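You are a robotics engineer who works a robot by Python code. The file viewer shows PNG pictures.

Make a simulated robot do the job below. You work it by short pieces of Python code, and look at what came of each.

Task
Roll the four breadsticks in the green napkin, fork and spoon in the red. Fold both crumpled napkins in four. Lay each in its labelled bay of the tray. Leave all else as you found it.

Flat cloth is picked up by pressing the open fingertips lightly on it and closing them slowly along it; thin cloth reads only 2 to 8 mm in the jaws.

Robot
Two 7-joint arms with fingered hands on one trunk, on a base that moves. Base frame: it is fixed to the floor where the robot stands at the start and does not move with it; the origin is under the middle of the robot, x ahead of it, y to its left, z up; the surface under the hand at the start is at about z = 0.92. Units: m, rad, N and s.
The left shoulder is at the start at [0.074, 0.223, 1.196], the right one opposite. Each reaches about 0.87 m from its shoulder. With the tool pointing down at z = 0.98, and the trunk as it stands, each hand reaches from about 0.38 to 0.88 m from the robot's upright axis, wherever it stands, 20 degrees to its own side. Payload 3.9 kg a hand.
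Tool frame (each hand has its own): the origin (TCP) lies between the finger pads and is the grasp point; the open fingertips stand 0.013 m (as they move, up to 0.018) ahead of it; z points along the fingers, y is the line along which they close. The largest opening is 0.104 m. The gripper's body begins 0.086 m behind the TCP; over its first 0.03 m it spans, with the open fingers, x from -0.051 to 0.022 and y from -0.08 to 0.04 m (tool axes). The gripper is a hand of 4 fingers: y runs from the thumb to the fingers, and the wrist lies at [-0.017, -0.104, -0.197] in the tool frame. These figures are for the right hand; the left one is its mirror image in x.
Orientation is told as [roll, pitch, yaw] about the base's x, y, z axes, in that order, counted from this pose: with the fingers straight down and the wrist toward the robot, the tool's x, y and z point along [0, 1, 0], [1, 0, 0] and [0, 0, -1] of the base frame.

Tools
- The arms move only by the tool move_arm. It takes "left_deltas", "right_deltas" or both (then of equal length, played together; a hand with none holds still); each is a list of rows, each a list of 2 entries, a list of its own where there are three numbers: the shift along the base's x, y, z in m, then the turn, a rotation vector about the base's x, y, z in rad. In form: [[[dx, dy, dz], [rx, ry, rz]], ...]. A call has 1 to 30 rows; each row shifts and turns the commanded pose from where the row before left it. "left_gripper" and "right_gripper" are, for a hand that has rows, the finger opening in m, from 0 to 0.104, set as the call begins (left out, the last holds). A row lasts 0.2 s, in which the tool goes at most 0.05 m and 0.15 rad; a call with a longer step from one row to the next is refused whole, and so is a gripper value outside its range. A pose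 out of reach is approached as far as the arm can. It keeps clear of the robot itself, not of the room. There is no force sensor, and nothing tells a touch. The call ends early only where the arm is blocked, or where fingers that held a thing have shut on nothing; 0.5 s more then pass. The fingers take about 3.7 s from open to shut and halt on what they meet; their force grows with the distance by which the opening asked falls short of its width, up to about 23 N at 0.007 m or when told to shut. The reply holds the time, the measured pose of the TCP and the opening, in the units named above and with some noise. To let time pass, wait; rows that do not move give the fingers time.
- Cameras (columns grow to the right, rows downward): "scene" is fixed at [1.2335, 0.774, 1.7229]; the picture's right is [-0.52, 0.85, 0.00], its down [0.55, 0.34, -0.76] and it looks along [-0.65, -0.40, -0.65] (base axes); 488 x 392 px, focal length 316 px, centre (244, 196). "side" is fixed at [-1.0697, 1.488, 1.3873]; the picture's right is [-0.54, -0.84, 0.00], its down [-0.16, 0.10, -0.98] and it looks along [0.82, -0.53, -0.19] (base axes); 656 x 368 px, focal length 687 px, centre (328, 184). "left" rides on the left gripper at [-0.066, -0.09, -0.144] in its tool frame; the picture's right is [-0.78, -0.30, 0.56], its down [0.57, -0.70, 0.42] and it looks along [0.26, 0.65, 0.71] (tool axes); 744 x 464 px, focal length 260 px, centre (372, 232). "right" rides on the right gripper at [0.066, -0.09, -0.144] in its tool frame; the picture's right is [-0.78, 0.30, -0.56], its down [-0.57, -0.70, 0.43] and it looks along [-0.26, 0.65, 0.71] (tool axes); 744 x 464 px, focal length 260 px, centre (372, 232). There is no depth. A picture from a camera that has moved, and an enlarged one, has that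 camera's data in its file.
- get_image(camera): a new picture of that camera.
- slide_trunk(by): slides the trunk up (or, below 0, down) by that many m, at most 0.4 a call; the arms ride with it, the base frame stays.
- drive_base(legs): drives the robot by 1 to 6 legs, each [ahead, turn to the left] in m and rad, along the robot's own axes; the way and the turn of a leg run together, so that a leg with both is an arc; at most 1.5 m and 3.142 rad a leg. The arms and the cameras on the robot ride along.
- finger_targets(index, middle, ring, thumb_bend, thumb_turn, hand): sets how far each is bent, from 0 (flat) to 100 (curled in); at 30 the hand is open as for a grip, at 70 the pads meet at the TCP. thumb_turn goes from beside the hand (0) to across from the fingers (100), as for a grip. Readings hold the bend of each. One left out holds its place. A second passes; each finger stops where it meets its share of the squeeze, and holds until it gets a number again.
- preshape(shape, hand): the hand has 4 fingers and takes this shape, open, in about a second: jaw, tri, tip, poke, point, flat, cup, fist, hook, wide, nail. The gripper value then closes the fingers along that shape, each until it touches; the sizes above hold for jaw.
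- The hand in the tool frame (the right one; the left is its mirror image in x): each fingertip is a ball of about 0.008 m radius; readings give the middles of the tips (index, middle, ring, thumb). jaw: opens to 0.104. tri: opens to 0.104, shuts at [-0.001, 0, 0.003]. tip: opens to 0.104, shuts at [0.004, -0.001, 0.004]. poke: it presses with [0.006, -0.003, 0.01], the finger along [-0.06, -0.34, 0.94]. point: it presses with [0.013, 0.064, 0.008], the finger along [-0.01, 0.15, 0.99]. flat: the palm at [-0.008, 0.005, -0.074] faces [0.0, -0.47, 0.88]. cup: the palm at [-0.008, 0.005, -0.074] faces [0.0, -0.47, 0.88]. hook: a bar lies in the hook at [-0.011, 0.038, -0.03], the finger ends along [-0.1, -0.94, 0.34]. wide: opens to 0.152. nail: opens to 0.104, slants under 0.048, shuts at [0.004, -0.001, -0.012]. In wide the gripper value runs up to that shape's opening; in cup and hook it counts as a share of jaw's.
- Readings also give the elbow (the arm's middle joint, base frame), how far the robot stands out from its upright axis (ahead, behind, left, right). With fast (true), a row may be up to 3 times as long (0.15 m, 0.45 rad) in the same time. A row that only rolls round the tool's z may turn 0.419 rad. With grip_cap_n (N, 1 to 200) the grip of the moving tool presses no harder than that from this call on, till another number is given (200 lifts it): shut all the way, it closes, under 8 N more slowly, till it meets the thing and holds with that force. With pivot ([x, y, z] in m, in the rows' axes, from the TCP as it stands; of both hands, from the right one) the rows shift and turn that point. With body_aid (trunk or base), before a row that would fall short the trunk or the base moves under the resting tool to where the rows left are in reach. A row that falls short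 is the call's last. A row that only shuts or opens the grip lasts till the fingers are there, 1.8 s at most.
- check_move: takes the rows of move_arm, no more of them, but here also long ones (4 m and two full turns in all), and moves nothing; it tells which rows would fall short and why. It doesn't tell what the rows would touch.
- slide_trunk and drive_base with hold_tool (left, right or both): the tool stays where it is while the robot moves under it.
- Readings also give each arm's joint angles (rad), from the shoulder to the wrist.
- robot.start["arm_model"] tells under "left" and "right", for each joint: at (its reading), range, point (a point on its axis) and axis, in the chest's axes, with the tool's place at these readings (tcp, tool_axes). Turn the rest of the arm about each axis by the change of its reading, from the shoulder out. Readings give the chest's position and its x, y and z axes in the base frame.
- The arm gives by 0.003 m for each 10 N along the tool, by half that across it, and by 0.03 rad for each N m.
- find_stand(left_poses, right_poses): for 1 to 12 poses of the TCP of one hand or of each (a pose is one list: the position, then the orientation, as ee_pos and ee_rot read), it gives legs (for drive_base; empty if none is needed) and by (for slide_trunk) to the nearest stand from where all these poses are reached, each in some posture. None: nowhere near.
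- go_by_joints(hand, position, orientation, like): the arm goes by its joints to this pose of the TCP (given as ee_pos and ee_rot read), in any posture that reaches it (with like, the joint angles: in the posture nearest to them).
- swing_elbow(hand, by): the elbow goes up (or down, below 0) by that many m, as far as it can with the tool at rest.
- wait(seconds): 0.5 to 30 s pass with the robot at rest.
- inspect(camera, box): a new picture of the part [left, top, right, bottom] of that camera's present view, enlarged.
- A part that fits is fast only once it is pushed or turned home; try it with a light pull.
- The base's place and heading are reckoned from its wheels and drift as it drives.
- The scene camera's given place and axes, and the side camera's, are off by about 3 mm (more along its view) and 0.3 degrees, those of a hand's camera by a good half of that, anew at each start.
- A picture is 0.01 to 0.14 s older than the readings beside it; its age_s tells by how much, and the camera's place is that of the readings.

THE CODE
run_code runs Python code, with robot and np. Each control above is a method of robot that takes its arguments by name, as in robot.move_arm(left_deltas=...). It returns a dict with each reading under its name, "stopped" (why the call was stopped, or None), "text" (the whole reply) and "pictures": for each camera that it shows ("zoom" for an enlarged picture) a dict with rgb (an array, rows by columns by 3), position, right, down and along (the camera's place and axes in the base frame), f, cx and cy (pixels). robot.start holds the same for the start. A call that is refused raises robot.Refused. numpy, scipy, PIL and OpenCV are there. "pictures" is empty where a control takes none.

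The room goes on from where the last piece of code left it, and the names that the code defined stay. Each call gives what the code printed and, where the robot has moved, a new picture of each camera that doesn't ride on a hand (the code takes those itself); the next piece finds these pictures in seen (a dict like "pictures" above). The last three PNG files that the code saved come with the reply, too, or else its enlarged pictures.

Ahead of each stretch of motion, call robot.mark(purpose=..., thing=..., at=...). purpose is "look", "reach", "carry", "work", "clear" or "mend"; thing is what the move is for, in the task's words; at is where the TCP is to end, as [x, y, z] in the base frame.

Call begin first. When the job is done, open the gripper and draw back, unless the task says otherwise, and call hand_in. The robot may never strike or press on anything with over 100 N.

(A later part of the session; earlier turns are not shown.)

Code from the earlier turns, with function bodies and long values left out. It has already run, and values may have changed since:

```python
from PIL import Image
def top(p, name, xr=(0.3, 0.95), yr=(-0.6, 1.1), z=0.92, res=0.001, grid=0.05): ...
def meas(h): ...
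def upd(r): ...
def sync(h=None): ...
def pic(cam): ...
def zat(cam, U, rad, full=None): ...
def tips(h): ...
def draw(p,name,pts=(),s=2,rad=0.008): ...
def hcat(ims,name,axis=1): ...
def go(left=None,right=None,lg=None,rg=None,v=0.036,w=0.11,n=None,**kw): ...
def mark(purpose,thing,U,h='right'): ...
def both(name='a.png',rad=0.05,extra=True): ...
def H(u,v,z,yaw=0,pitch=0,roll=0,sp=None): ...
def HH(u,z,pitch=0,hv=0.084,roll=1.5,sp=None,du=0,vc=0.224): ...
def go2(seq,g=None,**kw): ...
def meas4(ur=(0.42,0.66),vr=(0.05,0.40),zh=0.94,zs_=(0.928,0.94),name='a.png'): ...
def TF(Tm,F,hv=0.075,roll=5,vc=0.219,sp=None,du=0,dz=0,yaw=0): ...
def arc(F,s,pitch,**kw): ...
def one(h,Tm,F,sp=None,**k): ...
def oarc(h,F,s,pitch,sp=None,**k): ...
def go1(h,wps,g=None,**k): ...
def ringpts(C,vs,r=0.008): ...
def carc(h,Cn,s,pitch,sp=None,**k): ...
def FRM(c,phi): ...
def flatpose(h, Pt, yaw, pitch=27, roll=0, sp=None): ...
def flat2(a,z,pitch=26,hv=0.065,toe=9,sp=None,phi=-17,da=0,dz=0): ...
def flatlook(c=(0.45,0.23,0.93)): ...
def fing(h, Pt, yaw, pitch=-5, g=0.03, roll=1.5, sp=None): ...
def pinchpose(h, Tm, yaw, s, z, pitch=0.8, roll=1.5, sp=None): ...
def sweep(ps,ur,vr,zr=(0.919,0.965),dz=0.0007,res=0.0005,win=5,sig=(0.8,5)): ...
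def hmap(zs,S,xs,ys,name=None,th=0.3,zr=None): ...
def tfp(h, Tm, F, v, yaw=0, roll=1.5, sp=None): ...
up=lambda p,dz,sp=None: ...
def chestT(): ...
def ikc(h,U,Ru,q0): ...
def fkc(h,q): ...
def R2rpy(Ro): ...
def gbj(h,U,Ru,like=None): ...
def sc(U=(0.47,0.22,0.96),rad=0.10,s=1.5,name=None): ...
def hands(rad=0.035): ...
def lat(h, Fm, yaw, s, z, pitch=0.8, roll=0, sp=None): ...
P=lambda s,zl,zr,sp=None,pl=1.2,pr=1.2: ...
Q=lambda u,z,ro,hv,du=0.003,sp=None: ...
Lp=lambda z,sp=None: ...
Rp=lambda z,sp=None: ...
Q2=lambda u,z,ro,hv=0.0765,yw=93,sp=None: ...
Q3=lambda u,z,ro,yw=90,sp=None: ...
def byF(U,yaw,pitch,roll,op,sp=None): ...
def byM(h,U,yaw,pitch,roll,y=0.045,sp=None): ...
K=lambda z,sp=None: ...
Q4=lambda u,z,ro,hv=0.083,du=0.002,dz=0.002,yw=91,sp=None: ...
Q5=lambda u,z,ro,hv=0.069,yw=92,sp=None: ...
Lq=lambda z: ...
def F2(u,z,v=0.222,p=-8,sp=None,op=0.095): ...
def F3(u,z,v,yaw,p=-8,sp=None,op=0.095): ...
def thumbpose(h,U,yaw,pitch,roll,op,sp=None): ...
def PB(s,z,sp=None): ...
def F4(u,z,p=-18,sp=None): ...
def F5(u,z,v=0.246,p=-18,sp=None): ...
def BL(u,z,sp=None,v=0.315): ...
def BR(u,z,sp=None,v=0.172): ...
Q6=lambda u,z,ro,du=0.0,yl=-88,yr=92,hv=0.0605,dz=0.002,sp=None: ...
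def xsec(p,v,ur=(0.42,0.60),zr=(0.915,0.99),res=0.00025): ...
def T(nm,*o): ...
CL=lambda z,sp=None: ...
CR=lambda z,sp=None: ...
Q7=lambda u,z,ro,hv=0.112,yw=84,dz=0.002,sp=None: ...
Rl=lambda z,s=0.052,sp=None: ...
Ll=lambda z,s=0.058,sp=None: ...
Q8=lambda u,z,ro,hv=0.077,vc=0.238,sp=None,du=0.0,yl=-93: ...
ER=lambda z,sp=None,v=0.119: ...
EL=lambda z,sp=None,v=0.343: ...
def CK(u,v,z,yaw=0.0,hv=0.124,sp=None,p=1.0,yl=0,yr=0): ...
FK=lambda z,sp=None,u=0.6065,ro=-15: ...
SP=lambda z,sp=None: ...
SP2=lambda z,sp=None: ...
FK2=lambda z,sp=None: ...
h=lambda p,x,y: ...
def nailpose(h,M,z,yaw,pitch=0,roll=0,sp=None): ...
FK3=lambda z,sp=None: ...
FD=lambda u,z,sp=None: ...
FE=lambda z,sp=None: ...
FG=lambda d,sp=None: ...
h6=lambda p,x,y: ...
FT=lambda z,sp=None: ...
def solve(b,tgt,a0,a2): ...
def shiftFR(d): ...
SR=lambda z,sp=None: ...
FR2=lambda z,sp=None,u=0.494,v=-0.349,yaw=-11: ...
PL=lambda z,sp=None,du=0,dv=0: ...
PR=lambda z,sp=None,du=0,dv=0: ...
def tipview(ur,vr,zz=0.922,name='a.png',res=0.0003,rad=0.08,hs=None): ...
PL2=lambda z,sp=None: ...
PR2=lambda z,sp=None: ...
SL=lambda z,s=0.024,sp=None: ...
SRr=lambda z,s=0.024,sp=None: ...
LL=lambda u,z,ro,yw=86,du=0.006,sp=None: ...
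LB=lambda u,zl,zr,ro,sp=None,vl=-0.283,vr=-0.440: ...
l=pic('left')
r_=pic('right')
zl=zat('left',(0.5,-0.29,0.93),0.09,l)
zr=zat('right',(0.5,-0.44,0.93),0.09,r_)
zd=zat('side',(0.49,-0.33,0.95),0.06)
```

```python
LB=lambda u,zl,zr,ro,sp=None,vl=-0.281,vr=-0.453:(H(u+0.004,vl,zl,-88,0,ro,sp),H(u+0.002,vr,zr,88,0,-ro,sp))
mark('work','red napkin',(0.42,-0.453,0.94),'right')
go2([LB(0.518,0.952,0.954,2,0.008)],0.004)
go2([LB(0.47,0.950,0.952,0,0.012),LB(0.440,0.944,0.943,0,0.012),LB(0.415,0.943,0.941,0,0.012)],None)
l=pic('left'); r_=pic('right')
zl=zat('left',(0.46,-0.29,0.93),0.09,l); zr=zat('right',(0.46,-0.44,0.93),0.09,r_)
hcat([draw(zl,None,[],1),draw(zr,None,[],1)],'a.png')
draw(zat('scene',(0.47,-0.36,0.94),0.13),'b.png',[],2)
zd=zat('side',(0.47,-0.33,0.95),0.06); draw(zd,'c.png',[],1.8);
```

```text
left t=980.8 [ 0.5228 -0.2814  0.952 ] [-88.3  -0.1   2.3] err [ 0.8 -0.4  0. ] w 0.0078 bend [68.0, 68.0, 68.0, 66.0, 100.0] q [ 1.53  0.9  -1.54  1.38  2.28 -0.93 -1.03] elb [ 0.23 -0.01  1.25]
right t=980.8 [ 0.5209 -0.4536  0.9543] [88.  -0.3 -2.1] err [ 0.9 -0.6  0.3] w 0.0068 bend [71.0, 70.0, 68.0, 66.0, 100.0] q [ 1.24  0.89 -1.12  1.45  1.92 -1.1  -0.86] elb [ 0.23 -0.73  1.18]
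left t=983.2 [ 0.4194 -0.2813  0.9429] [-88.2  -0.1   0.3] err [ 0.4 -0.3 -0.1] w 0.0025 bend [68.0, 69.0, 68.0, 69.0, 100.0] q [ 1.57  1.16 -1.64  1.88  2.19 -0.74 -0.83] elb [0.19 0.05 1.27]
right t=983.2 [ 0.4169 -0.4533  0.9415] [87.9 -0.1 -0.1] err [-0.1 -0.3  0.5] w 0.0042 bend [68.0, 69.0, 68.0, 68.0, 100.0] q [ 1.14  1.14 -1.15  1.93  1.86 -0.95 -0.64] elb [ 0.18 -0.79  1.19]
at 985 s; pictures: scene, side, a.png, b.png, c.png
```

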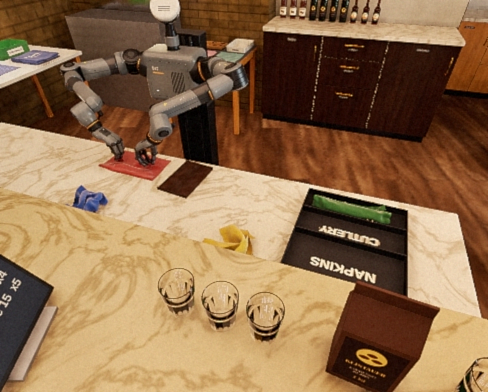

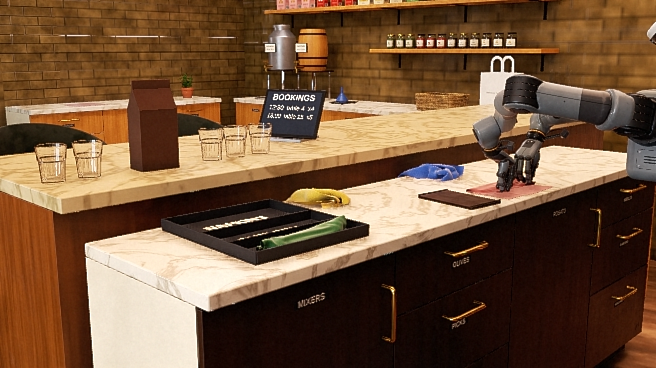

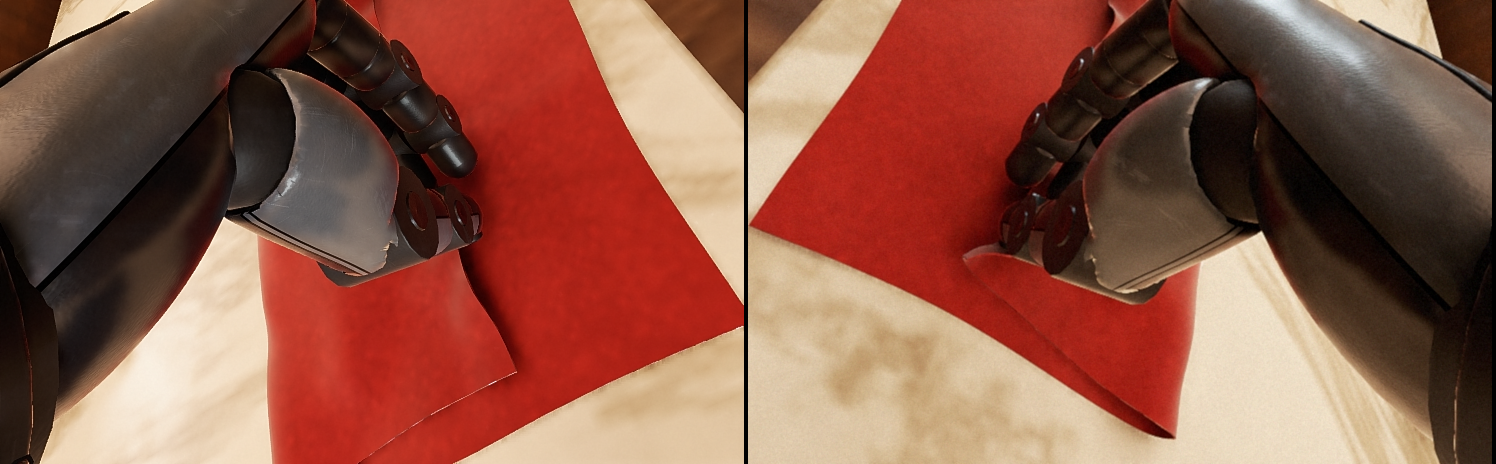

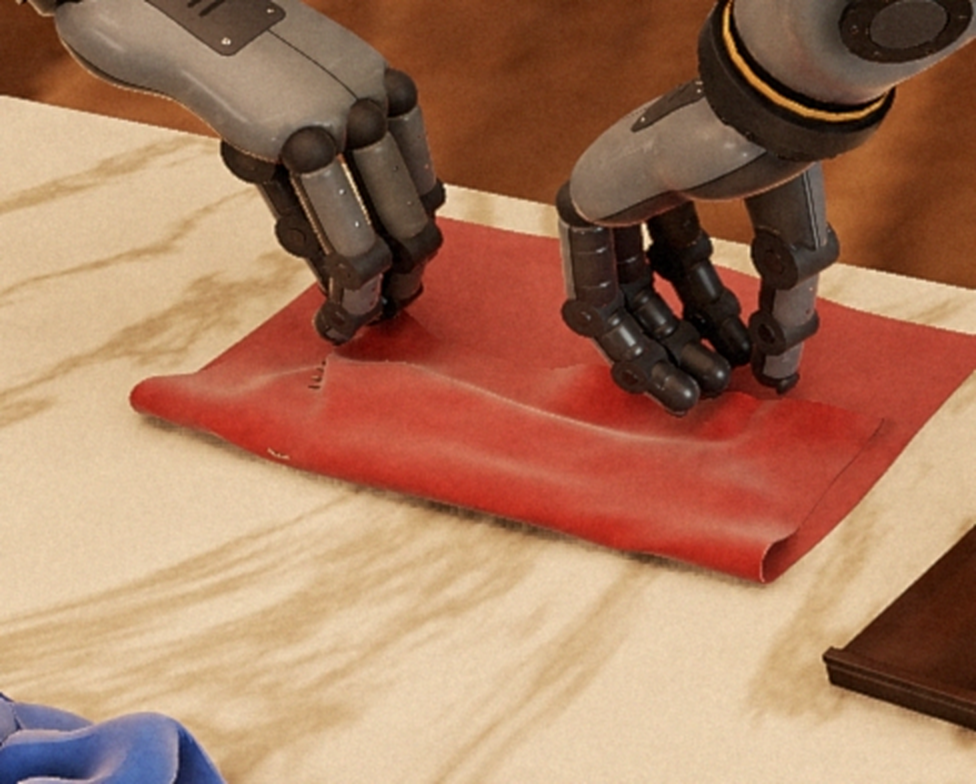

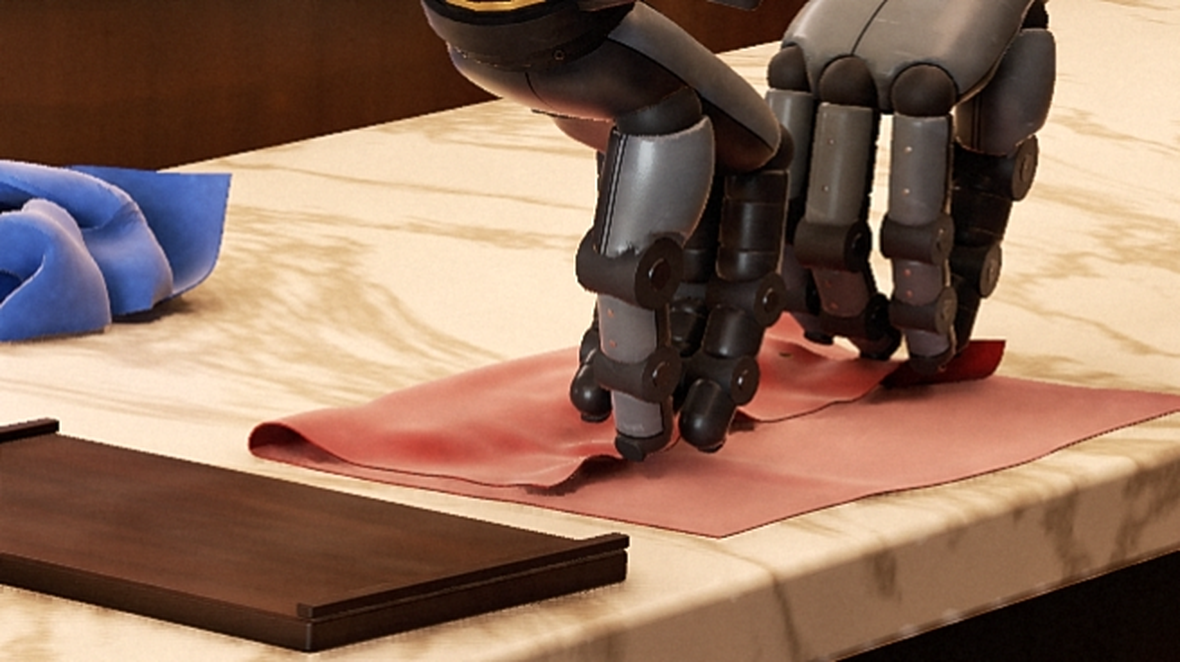

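```python
NL=lambda z,s=0.058,sp=None,du=0,dv=0: lat('left',(0.372+du,-0.286+dv),-90,s,z,0.8,0,sp)
NR=lambda z,s=0.058,sp=None,du=0,dv=0: lat('right',(0.361+du,-0.428+dv),90,s,z,0.8,0,sp)
mark('reach','red napkin',NR(0.93)[0],'right')
go2([LB(0.405,0.958,0.956,0),(NL(0.953),NR(0.951))],0.0415)
tipview(0.07,0.08)
l=pic('left'); r_=pic('right')
zl=zat('left',(0.47,-0.33,0.93),0.09,l); zr=zat('right',(0.47,-0.44,0.93),0.06,r_)
draw(zat('scene',(0.47,-0.38,0.94),0.08),'b.png',[],2)
zd=zat('side',(0.47,-0.33,0.95),0.06); draw(zd,'c.png',[],1.8);
```

```text
left t=986.1 [ 0.3717 -0.257   0.9522] [-90.    0.9   0. ] err [-0.3 -0.  -0.8] w 0.0397 bend [54.0, 54.0, 54.0, 55.0, 100.0] q [ 1.59  1.33 -1.66  2.08  2.22 -0.73 -0.86] elb [0.15 0.08 1.28]
right t=986.1 [ 0.3613 -0.4569  0.9512] [89.8  0.7  0.2] err [0.3 0.1 0.2] w 0.041 bend [54.0, 55.0, 54.0, 55.0, 100.0] q [ 1.1   1.28 -1.12  2.15  1.87 -0.91 -0.59] elb [ 0.15 -0.82  1.2 ]
at 986 s; pictures: scene, side, a.png, b.png, c.png
```

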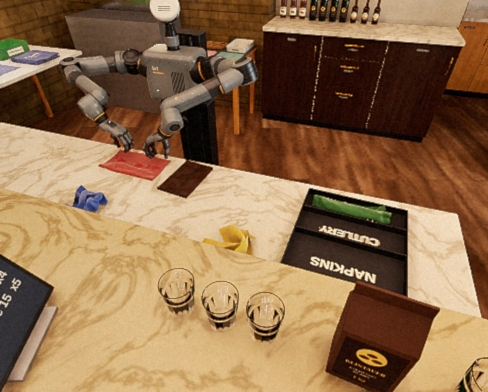

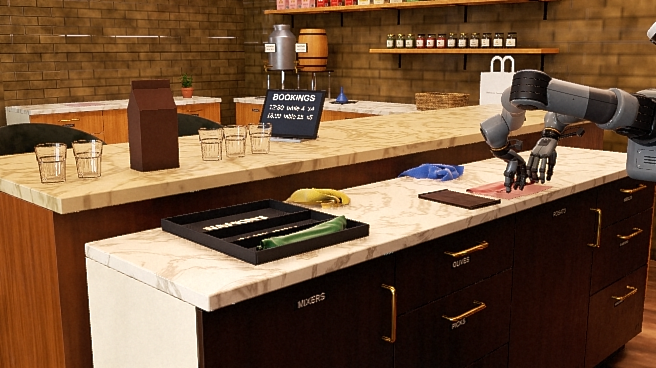

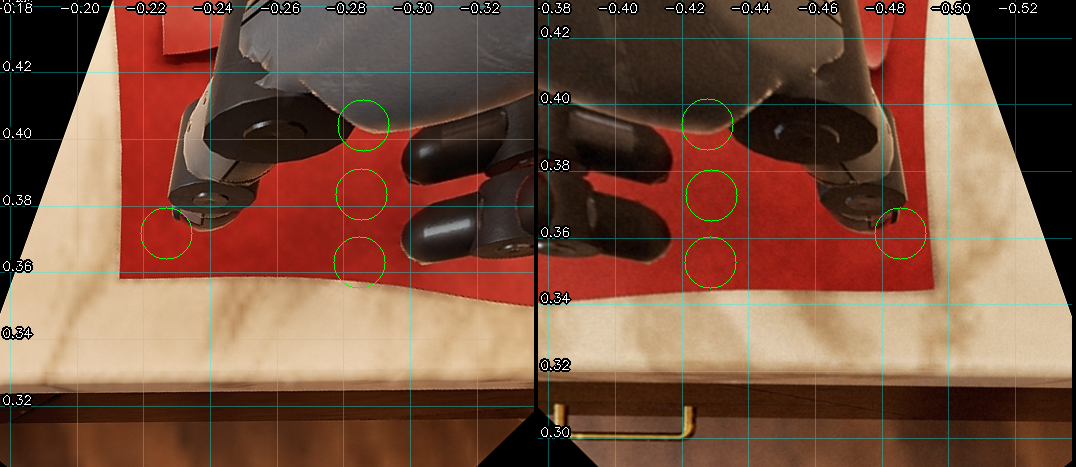

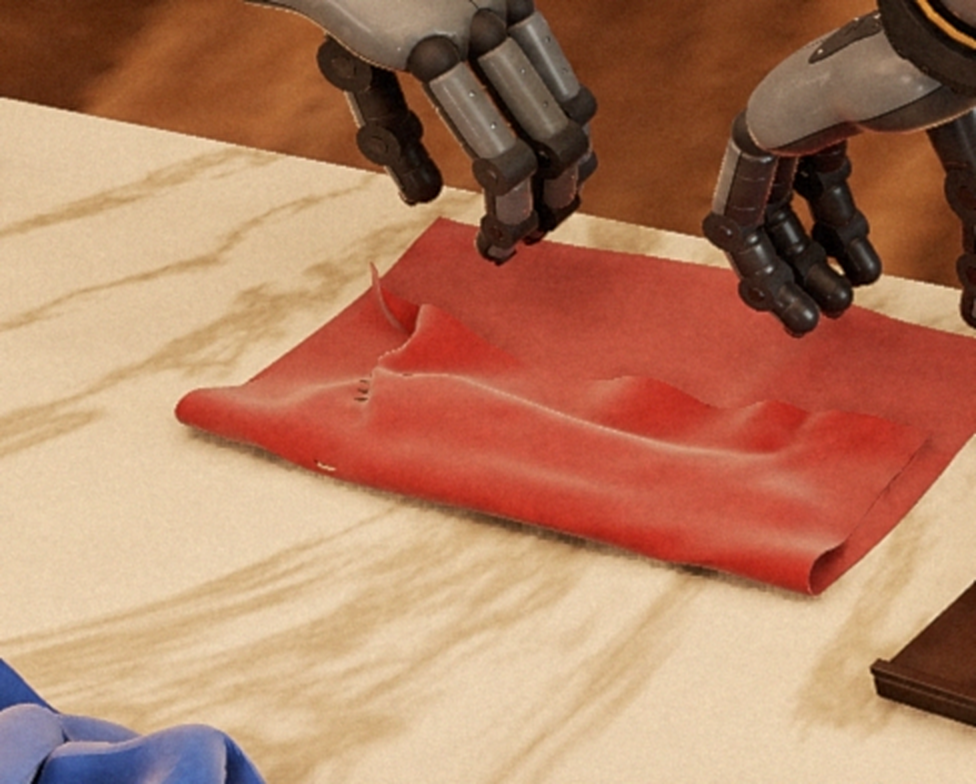

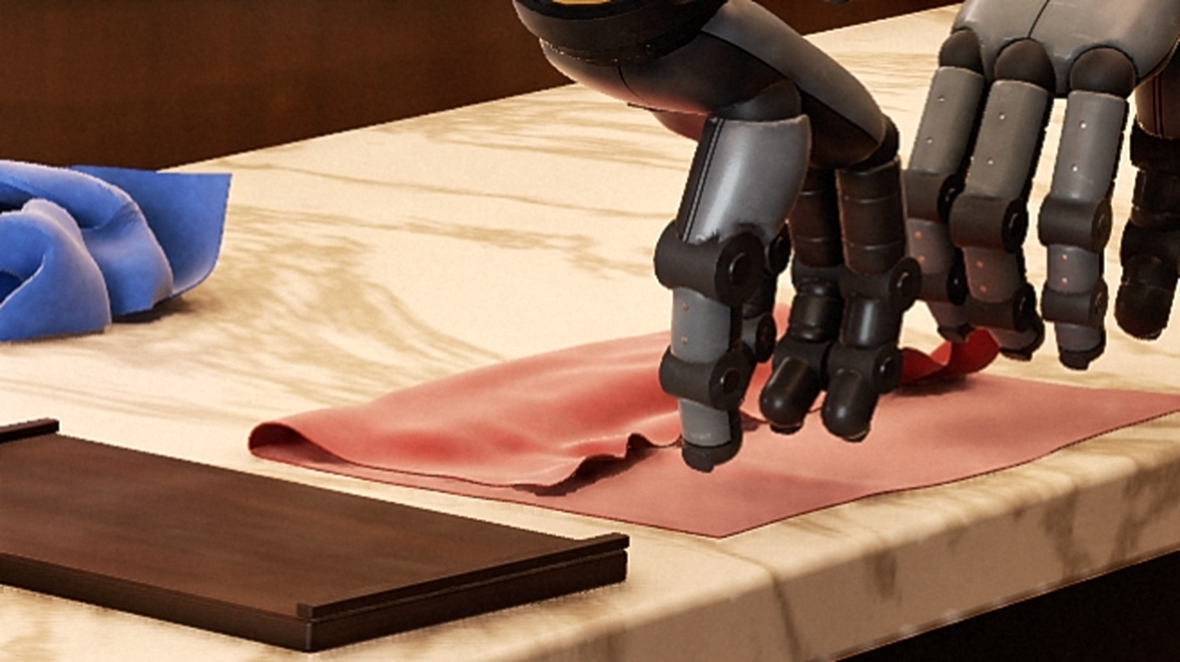

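```python
NL=lambda z,s=0.058,sp=None: lat('left',(0.372,-0.284),-90,s,z,1.8,0,sp)
NR=lambda z,s=0.058,sp=None: lat('right',(0.359,-0.427),90,s,z,1.5,0,sp)
go2([(NL(0.9315,sp=0.008),NR(0.9287,sp=0.008))],None)
print(np.round(tips('left'),4)); print(np.round(tips('right'),4))
```

```text
left t=987.4 [ 0.3711 -0.2555  0.9367] [-90.    1.7   0.3] err [-0.9 -0.5  5.2] w 0.0407 bend [54.0, 54.0, 54.0, 55.0, 100.0] q [ 1.54  1.32 -1.66  2.06  2.21 -0.7  -0.9 ] elb [0.15 0.08 1.28]
right t=987.4 [ 0.3588 -0.4559  0.9319] [89.8  1.2 -0.4] err [-0.2  0.1  3.2] w 0.0412 bend [54.0, 55.0, 54.0, 55.0, 100.0] q [ 1.06  1.27 -1.14  2.15  1.82 -0.87 -0.61] elb [ 0.15 -0.82  1.19]
[[ 0.3624 -0.2835  0.9341]
 [ 0.3829 -0.284   0.9331]
 [ 0.4035 -0.2846  0.9372]
 [ 0.3721 -0.2258  0.9321]]
[[ 0.35   -0.4275  0.9286]
 [ 0.3702 -0.4278  0.9285]
 [ 0.3915 -0.4267  0.9328]
 [ 0.3589 -0.4847  0.9287]]
at 987 s; pictures: scene, side
```

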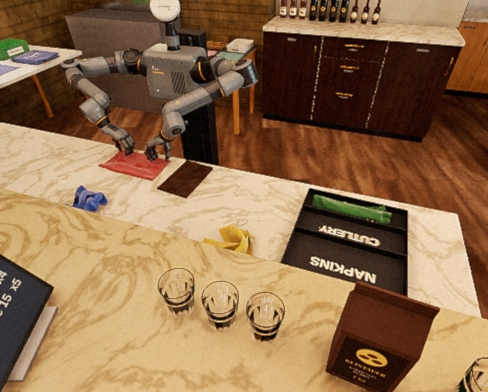

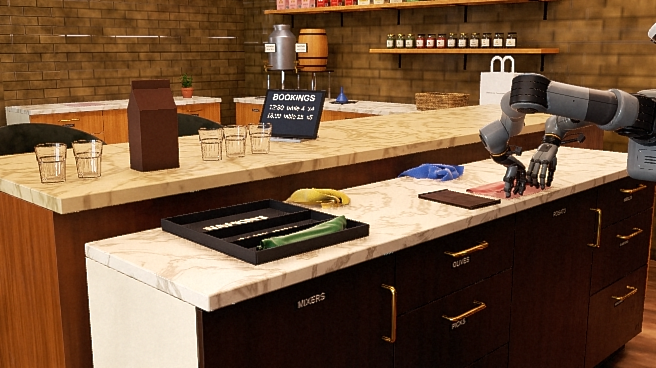

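```python
NL2=lambda z: lat('left',(0.372,-0.284),-90,0.024,z,1.0,0); NR2=lambda z: lat('right',(0.359,-0.427),90,0.024,z,1.2,0)
go2([(NL2(0.9325),NR2(0.9283))],0.0,n=7,grip_cap_n=20)
WW=lambda u,z,ro,sp=None,vl=-0.272,vr=-0.439,du=0.006:(H(u+du,vl,z+0.004,-90,1.0,ro,sp),H(u-du,vr,z,90,1.0,-ro,sp))
mark('work','red napkin',(0.38,-0.439,0.975),'right')
go2([WW(0.370,0.955,0),WW(0.385,0.982,-3)],None,v=0.02)
im=hands(0.05); Image.fromarray(np.array(im)).save('a.png')
draw(zat('scene',(0.45,-0.36,0.95),0.13),'b.png',[],2)
zd=zat('side',(0.45,-0.33,0.96),0.06); draw(zd,'c.png',[],1.8);
```

```text
left t=992.3 [ 0.3711 -0.2711  0.9365] [-90.3   0.8   0.1] err [-0.9  0.9  4. ] w 0.0002 bend [71.0, 71.0, 71.0, 67.0, 100.0] q [ 1.57  1.28 -1.67  2.06  2.17 -0.69 -0.83] elb [0.16 0.07 1.28]
right t=992.3 [ 0.3589 -0.4392  0.9323] [89.8  1.1 -0.4] err [-0.1 -0.2  4. ] w 0.0034 bend [70.0, 70.0, 71.0, 68.0, 100.0] q [ 1.1   1.23 -1.18  2.15  1.79 -0.85 -0.56] elb [ 0.16 -0.81  1.19]
left t=994.1 [ 0.3926 -0.2728  0.9845] [-90.4   1.2  -2.9] err [ 1.6 -0.8 -1.5] w 0.0 bend [70.0, 71.0, 72.0, 70.0, 100.0] q [ 1.61  1.25 -1.58  1.94  2.31 -0.86 -0.86] elb [0.17 0.06 1.29]
right t=994.1 [ 0.3801 -0.4397  0.9811] [89.6  1.2  2.9] err [ 1.1 -0.7 -0.9] w 0.0 bend [70.0, 71.0, 71.0, 70.0, 100.0] q [ 1.17  1.2  -1.09  2.04  1.96 -1.   -0.58] elb [ 0.17 -0.8   1.21]
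at 995 s; pictures: scene, side, a.png, b.png, c.png
```

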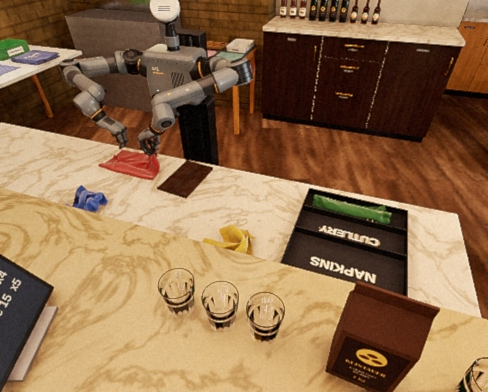

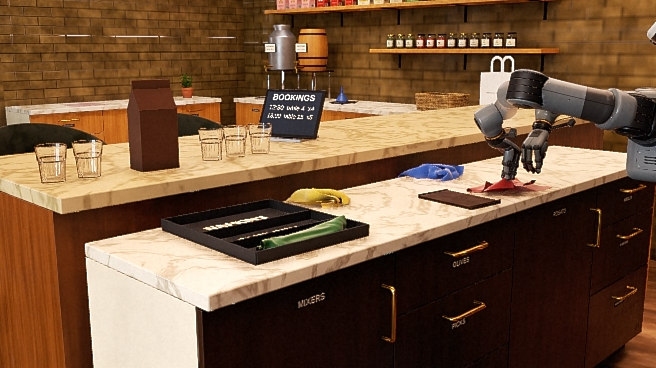

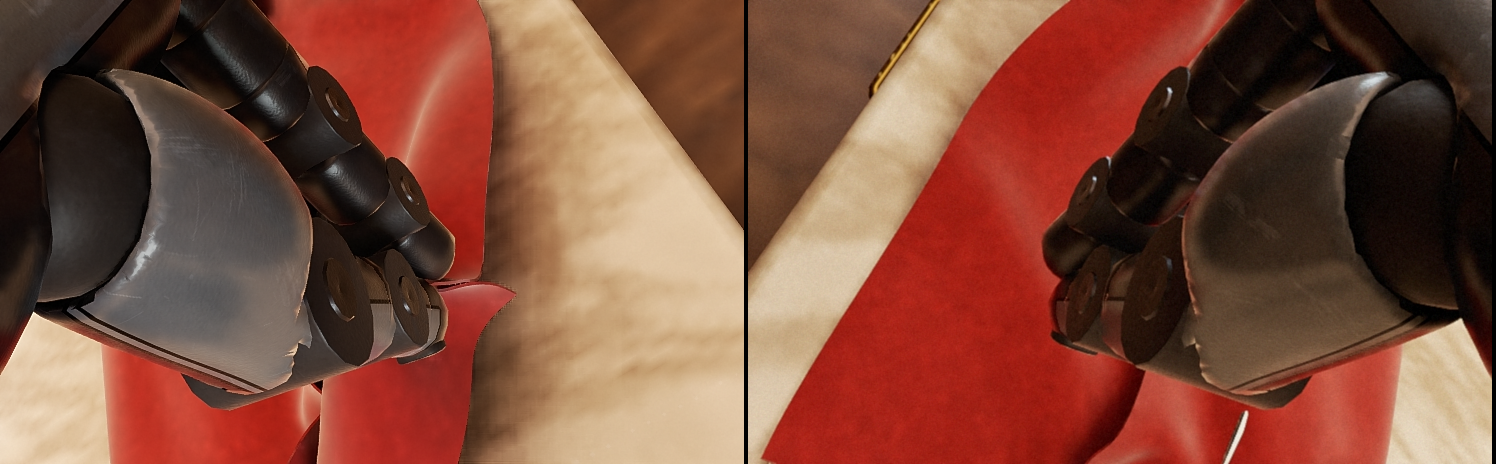

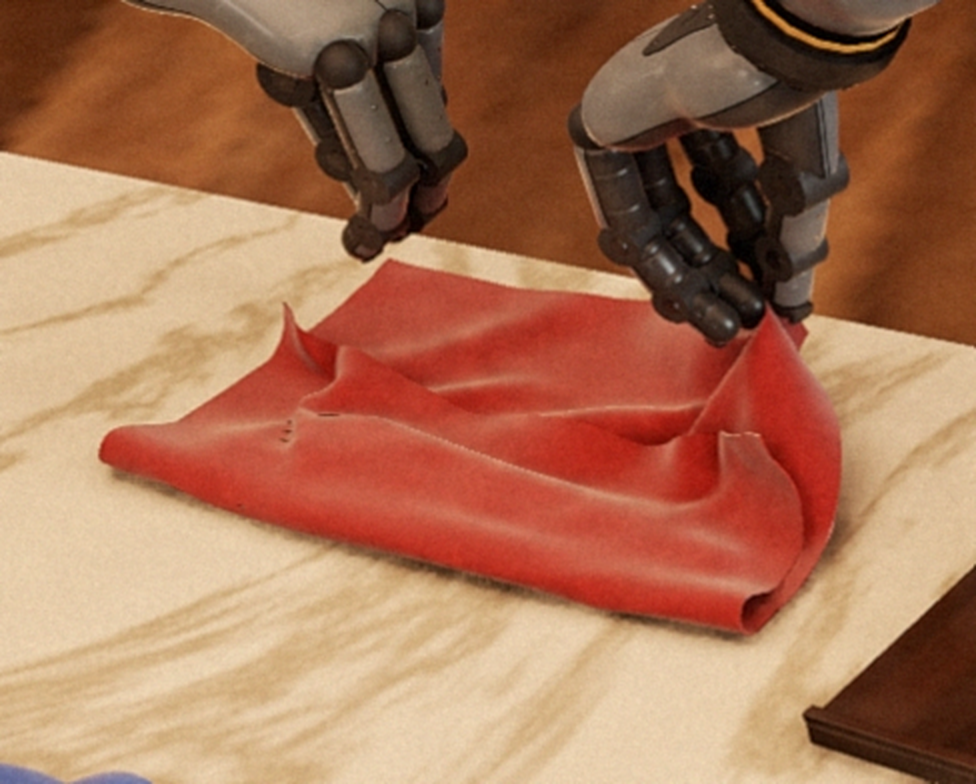

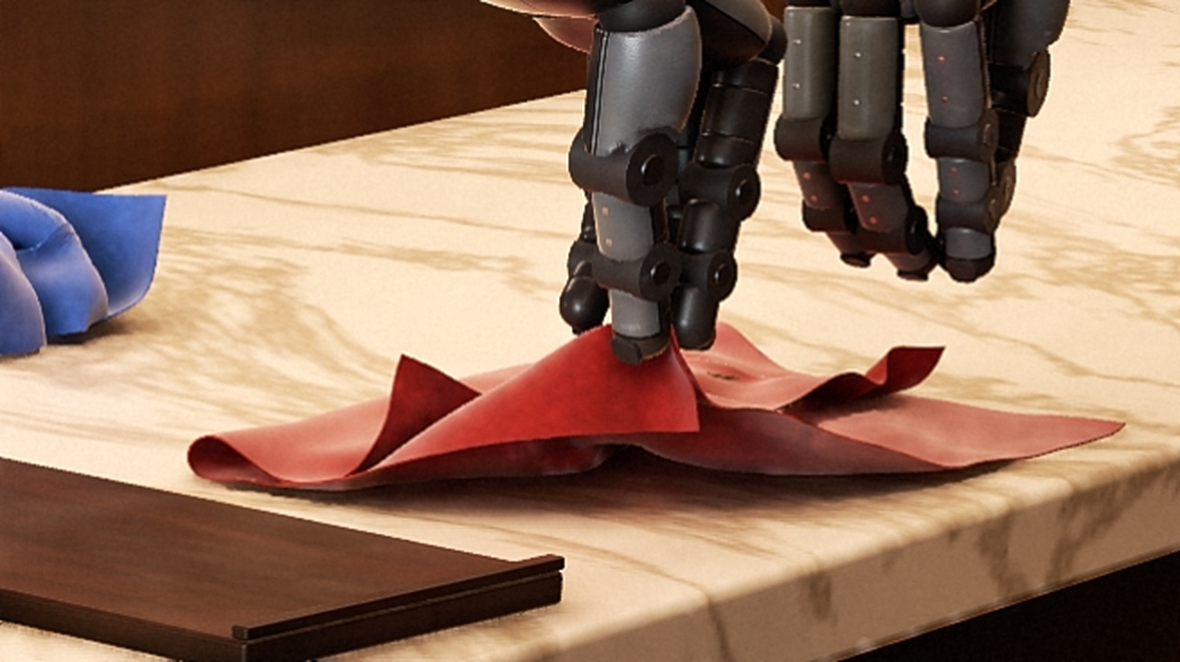

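```python
NR=lambda z,s=0.062,sp=None,du=0,dv=0,p=2.2: lat('right',(0.361+du,-0.421+dv),90,s,z,p,0,sp)
mark('mend','red napkin',NR(0.93)[0],'right')
go([WW(0.375,0.960,-1)[0]],[NR(0.950)],rg=0.0455,n=6)
tipview(0.07,0.09,hs=['right'])
draw(zat('scene',(0.45,-0.36,0.95),0.13),'b.png',[],2);
```

```text
left t=998.0 [ 0.3809 -0.272   0.9635] [-90.4   1.   -1.1] err [-0.1 -0.  -0.5] w 0.0 bend [71.0, 71.0, 72.0, 70.0, 100.0] q [ 1.61  1.28 -1.64  2.02  2.25 -0.76 -0.85] elb [0.16 0.07 1.29]
right t=998.0 [ 0.3614 -0.4517  0.9503] [89.9  2.1  0.1] err [0.4 0.3 0.3] w 0.045 bend [52.0, 53.0, 53.0, 53.0, 100.0] q [ 1.08  1.27 -1.11  2.15  1.87 -0.89 -0.61] elb [ 0.15 -0.82  1.2 ]
at 998 s; pictures: scene, side, a.png, b.png
```

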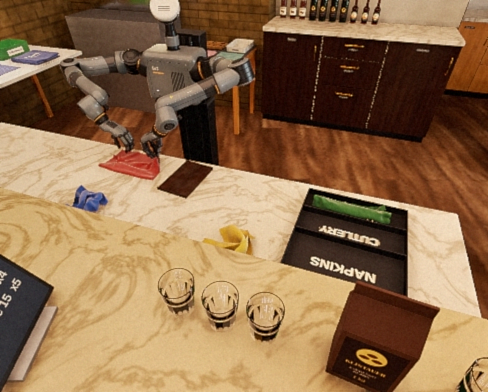

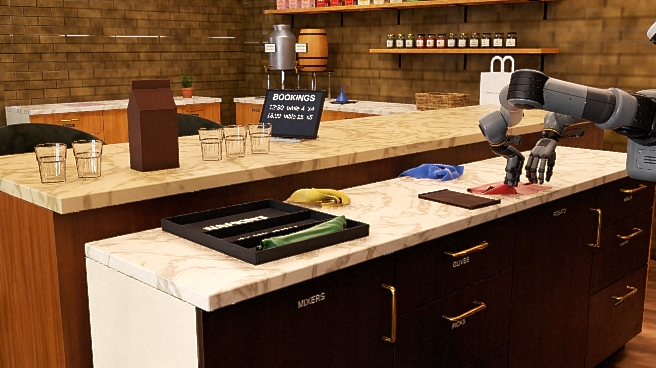

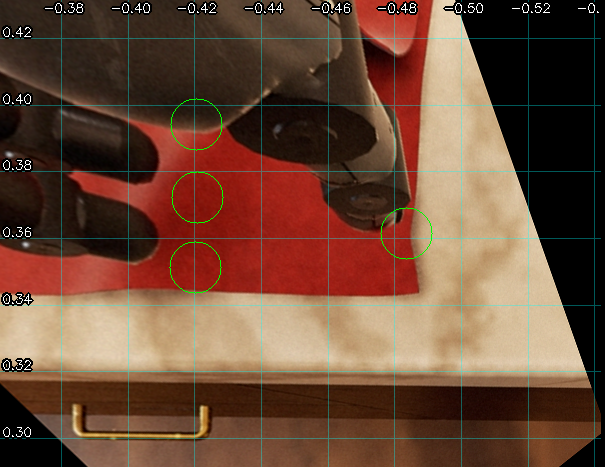

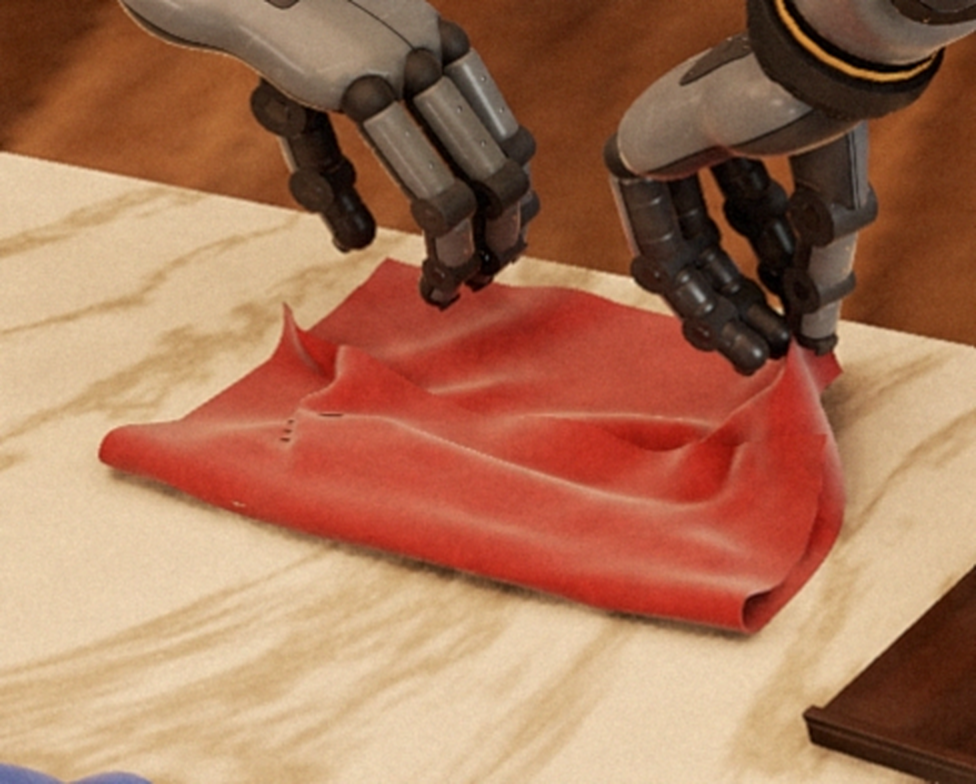

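```python
NR=lambda z,s=0.062,sp=None,p=2.2: lat('right',(0.360,-0.413),90,s,z,p,0,sp)
go(None,[NR(0.9275,sp=0.008)]); print(np.round(tips('right'),4))
go1('right',[NR(0.9275,0.024,p=3.0)],0.0,n=8,grip_cap_n=20); print(np.round(tips('right'),4))
f=pic('right'); draw(zat('right',meas('right')[0],0.05,f),'a.png',[],1.5)
draw(zat('scene',(0.40,-0.42,0.94),0.07),'b.png',[],2);
```

```text
right t=1002.4 [ 0.3611 -0.4443  0.9323] [89.8  1.7 -0.1] err [ 1.1 -0.3  4.8] w 0.0462 bend [52.0, 53.0, 53.0, 52.0, 100.0] q [ 1.09  1.24 -1.16  2.14  1.82 -0.86 -0.59] elb [ 0.16 -0.81  1.19]
[[ 0.3511 -0.4129  0.9292]
 [ 0.3721 -0.4137  0.9289]
 [ 0.3939 -0.4134  0.9331]
 [ 0.3621 -0.4774  0.9282]]
right t=1004.5 [ 0.3611 -0.4259  0.9328] [89.6  2.4 -0.5] err [ 1.1 -0.9  5.3] w 0.0 bend [71.0, 71.0, 71.0, 63.0, 100.0] q [ 1.1   1.2  -1.18  2.14  1.78 -0.84 -0.54] elb [ 0.17 -0.81  1.19]
[[ 0.3541 -0.4256  0.9293]
 [ 0.3715 -0.4255  0.9278]
 [ 0.3908 -0.4233  0.9323]
 [ 0.3621 -0.4452  0.9282]]
at 1005 s; pictures: scene, side, a.png, b.png
```

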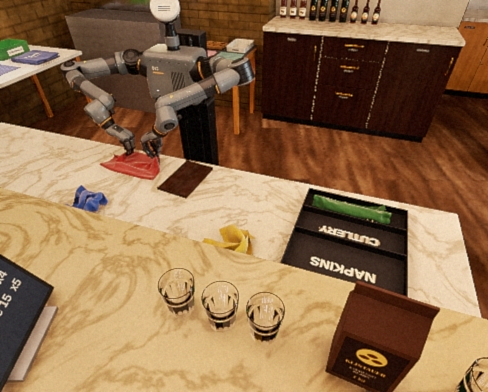

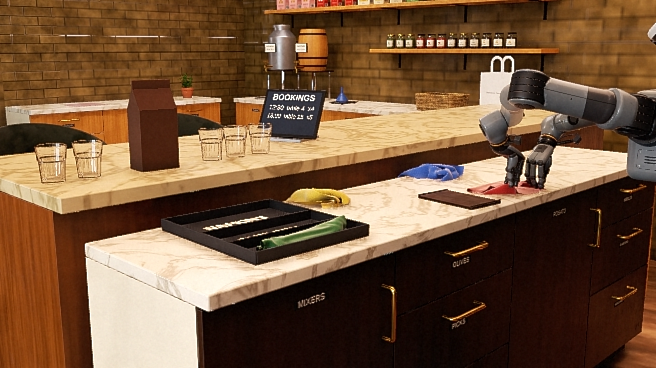

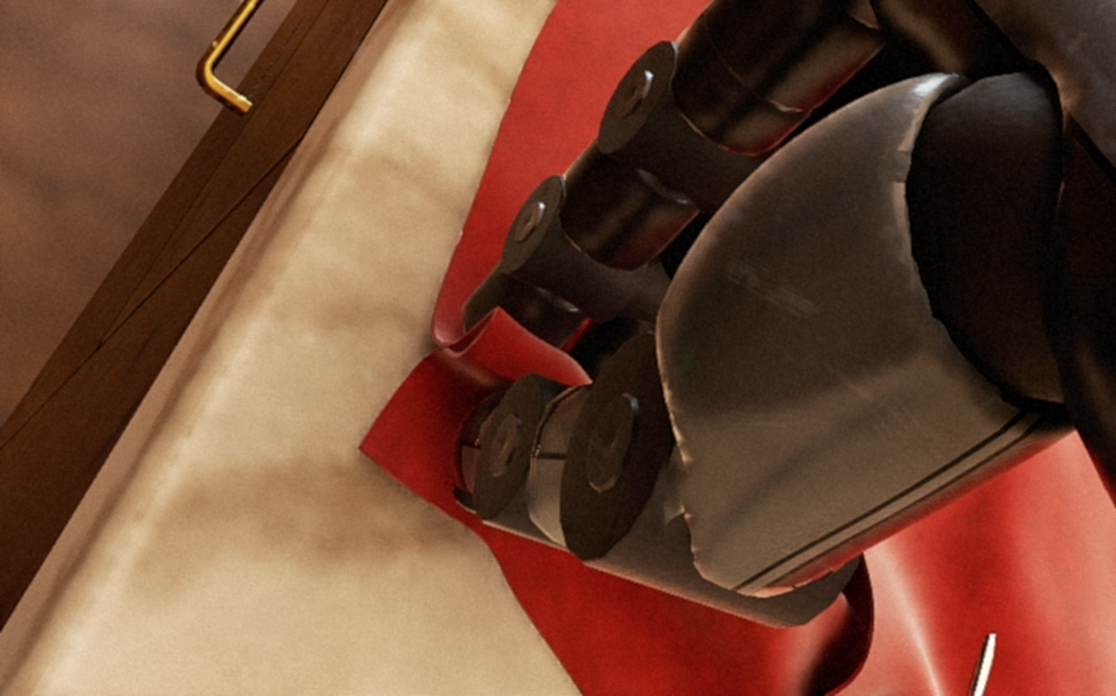

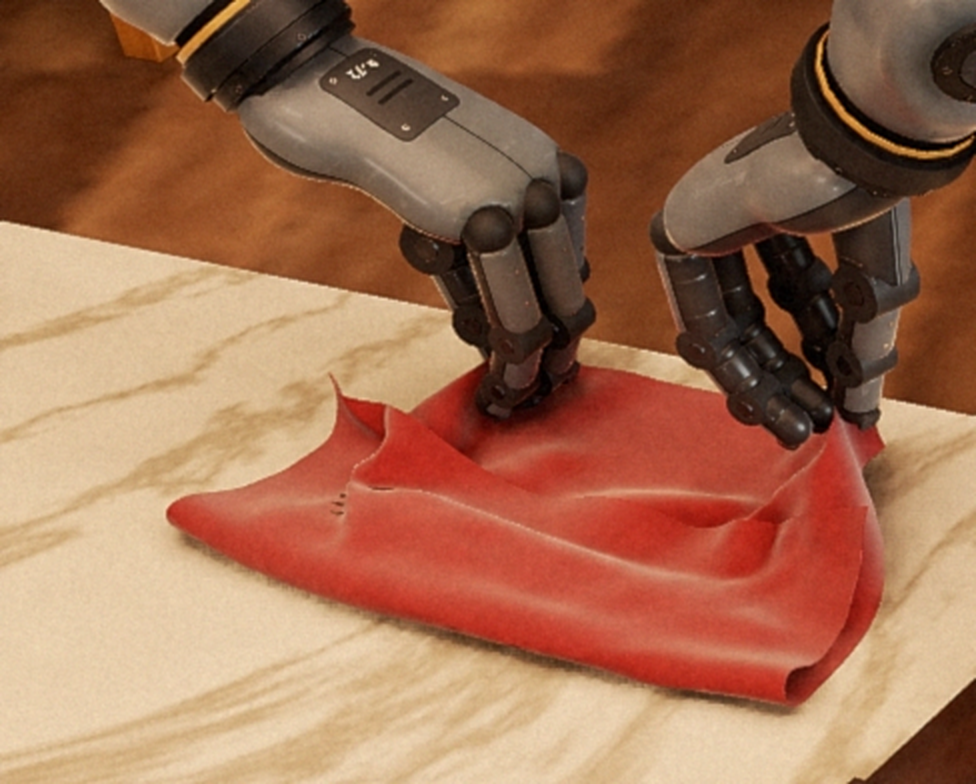

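```python
WW=lambda u,z,ro,sp=None,vl=-0.272,vr=-0.432,du=0.005:(H(u+du,vl,z+0.004,-90,1.5,ro,sp),H(u-du,vr,z,90,2.0,-ro,sp))
mark('work','red napkin',(0.50,-0.432,1.01),'right')
go2([WW(0.375,0.962,-1),WW(0.400,0.995,-4),WW(0.44,1.018,-8),WW(0.48,1.020,-11),WW(0.512,1.002,-12)],None,v=0.02)
draw(zat('scene',(0.48,-0.36,0.96),0.13),'b.png',[],2)
l=pic('left'); r_=pic('right'); hcat([l['rgb'],r_['rgb']],'a.png',0)
zd=zat('side',(0.48,-0.33,0.97),0.06); draw(zd,'c.png',[],1.8);
```

```text
left t=1008.0 [ 0.5179 -0.2723  1.0048] [-90.    1.6 -12. ] err [ 0.9 -0.3 -1.2] w 0.0 bend [71.0, 71.0, 72.0, 70.0, 100.0] q [ 1.55  0.78 -1.43  1.05  2.43 -1.34 -1.05] elb [ 0.25 -0.04  1.25]
right t=1008.0 [ 0.508  -0.4314  1.0018] [90.1  1.9 12.1] err [ 1.   0.6 -0.2] w 0.0 bend [70.0, 71.0, 72.0, 70.0, 100.0] q [ 1.34  0.74 -1.04  1.19  2.09 -1.39 -0.84] elb [ 0.25 -0.69  1.19]
at 1009 s; pictures: scene, side, b.png, a.png, c.png
```

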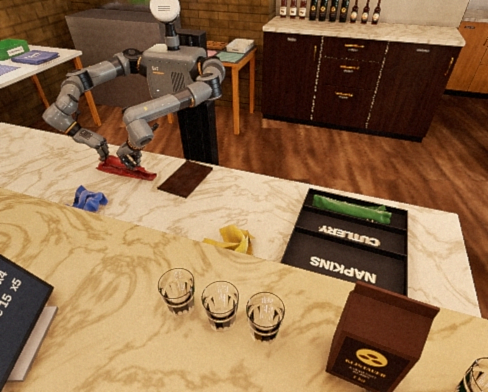

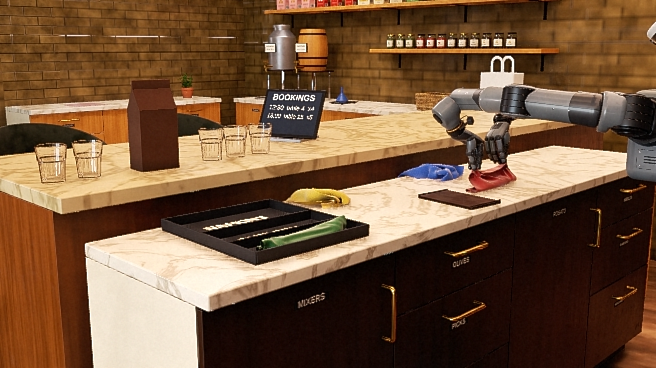

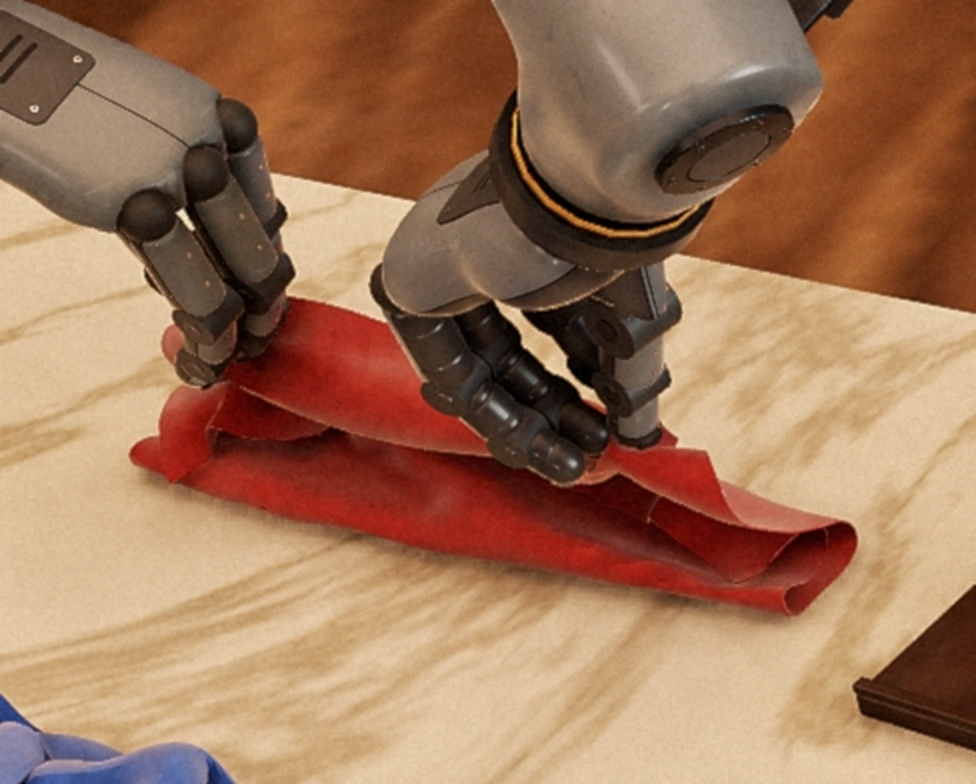

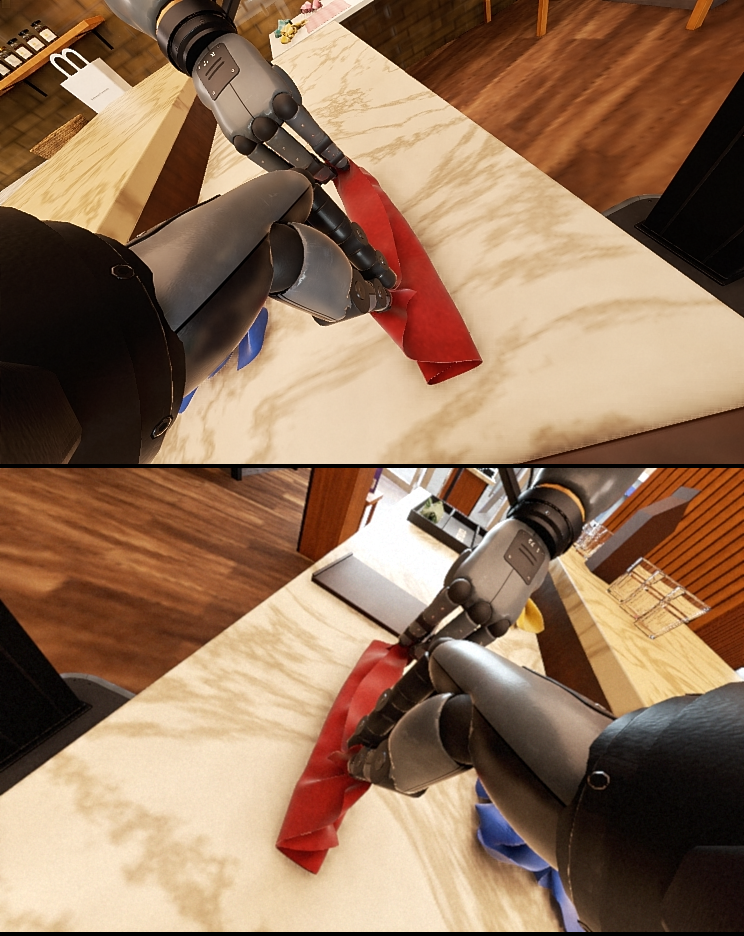

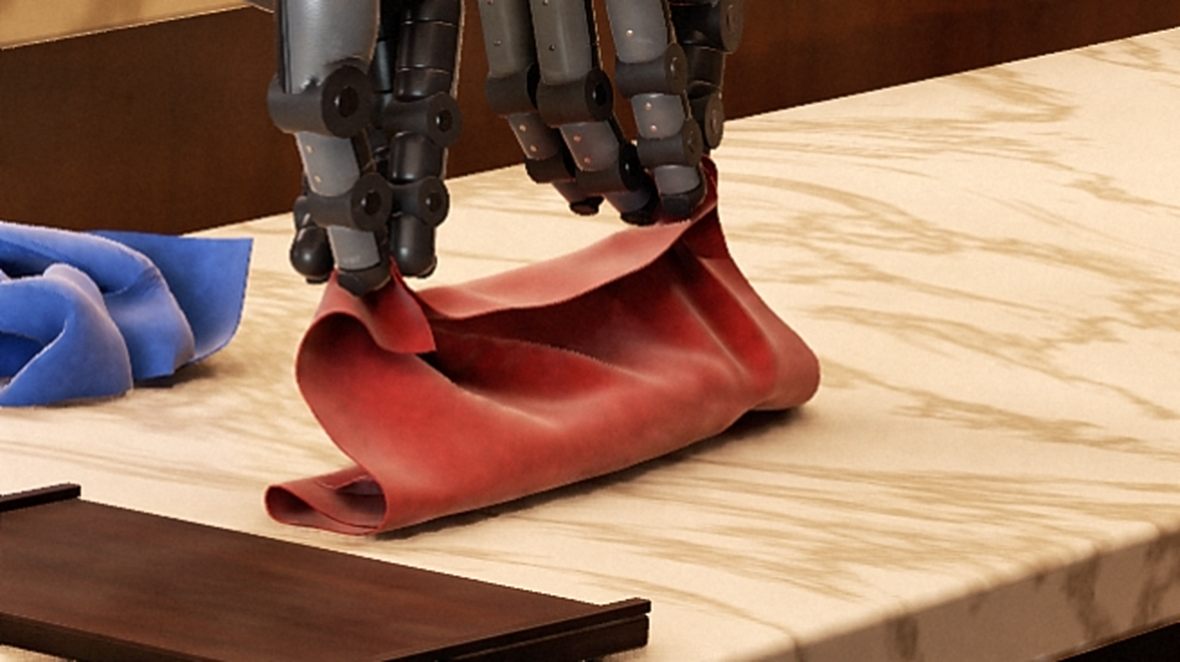

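```python
mark('work','red napkin',(0.56,-0.432,0.955),'right')
go2([WW(0.540,0.980,-11),WW(0.560,0.957,-8)],None,v=0.015)
draw(zat('scene',(0.50,-0.36,0.95),0.13),'b.png',[],2)
l=pic('left'); r_=pic('right'); zl=zat('left',(0.5,-0.29,0.93),0.11,l); zr=zat('right',(0.5,-0.44,0.93),0.11,r_)
hcat([top(zl,None,(0.42,0.60),(-0.40,-0.2),0.935,0.0003,0.02),top(zr,None,(0.42,0.60),(-0.52,-0.32),0.935,0.0003,0.02)],'a.png')
zd=zat('side',(0.50,-0.33,0.96),0.06); draw(zd,'c.png',[],1.8);
```

```text
left t=1010.8 [ 0.5654 -0.2726  0.9605] [-90.3   1.8  -8. ] err [ 0.4 -0.6 -0.5] w 0.0 bend [71.0, 71.0, 72.0, 70.0, 100.0] q [ 1.51  0.5  -1.39  0.57  2.36 -1.41 -1.26] elb [ 0.27 -0.11  1.21]
right t=1010.8 [ 0.5561 -0.4327  0.9568] [89.6  1.9  8. ] err [ 1.1 -0.7 -0.2] w 0.0 bend [70.0, 71.0, 72.0, 70.0, 100.0] q [ 1.37  0.56 -1.09  0.84  2.05 -1.37 -1.05] elb [ 0.27 -0.64  1.18]
at 1012 s; pictures: scene, side, b.png, a.png, c.png
```

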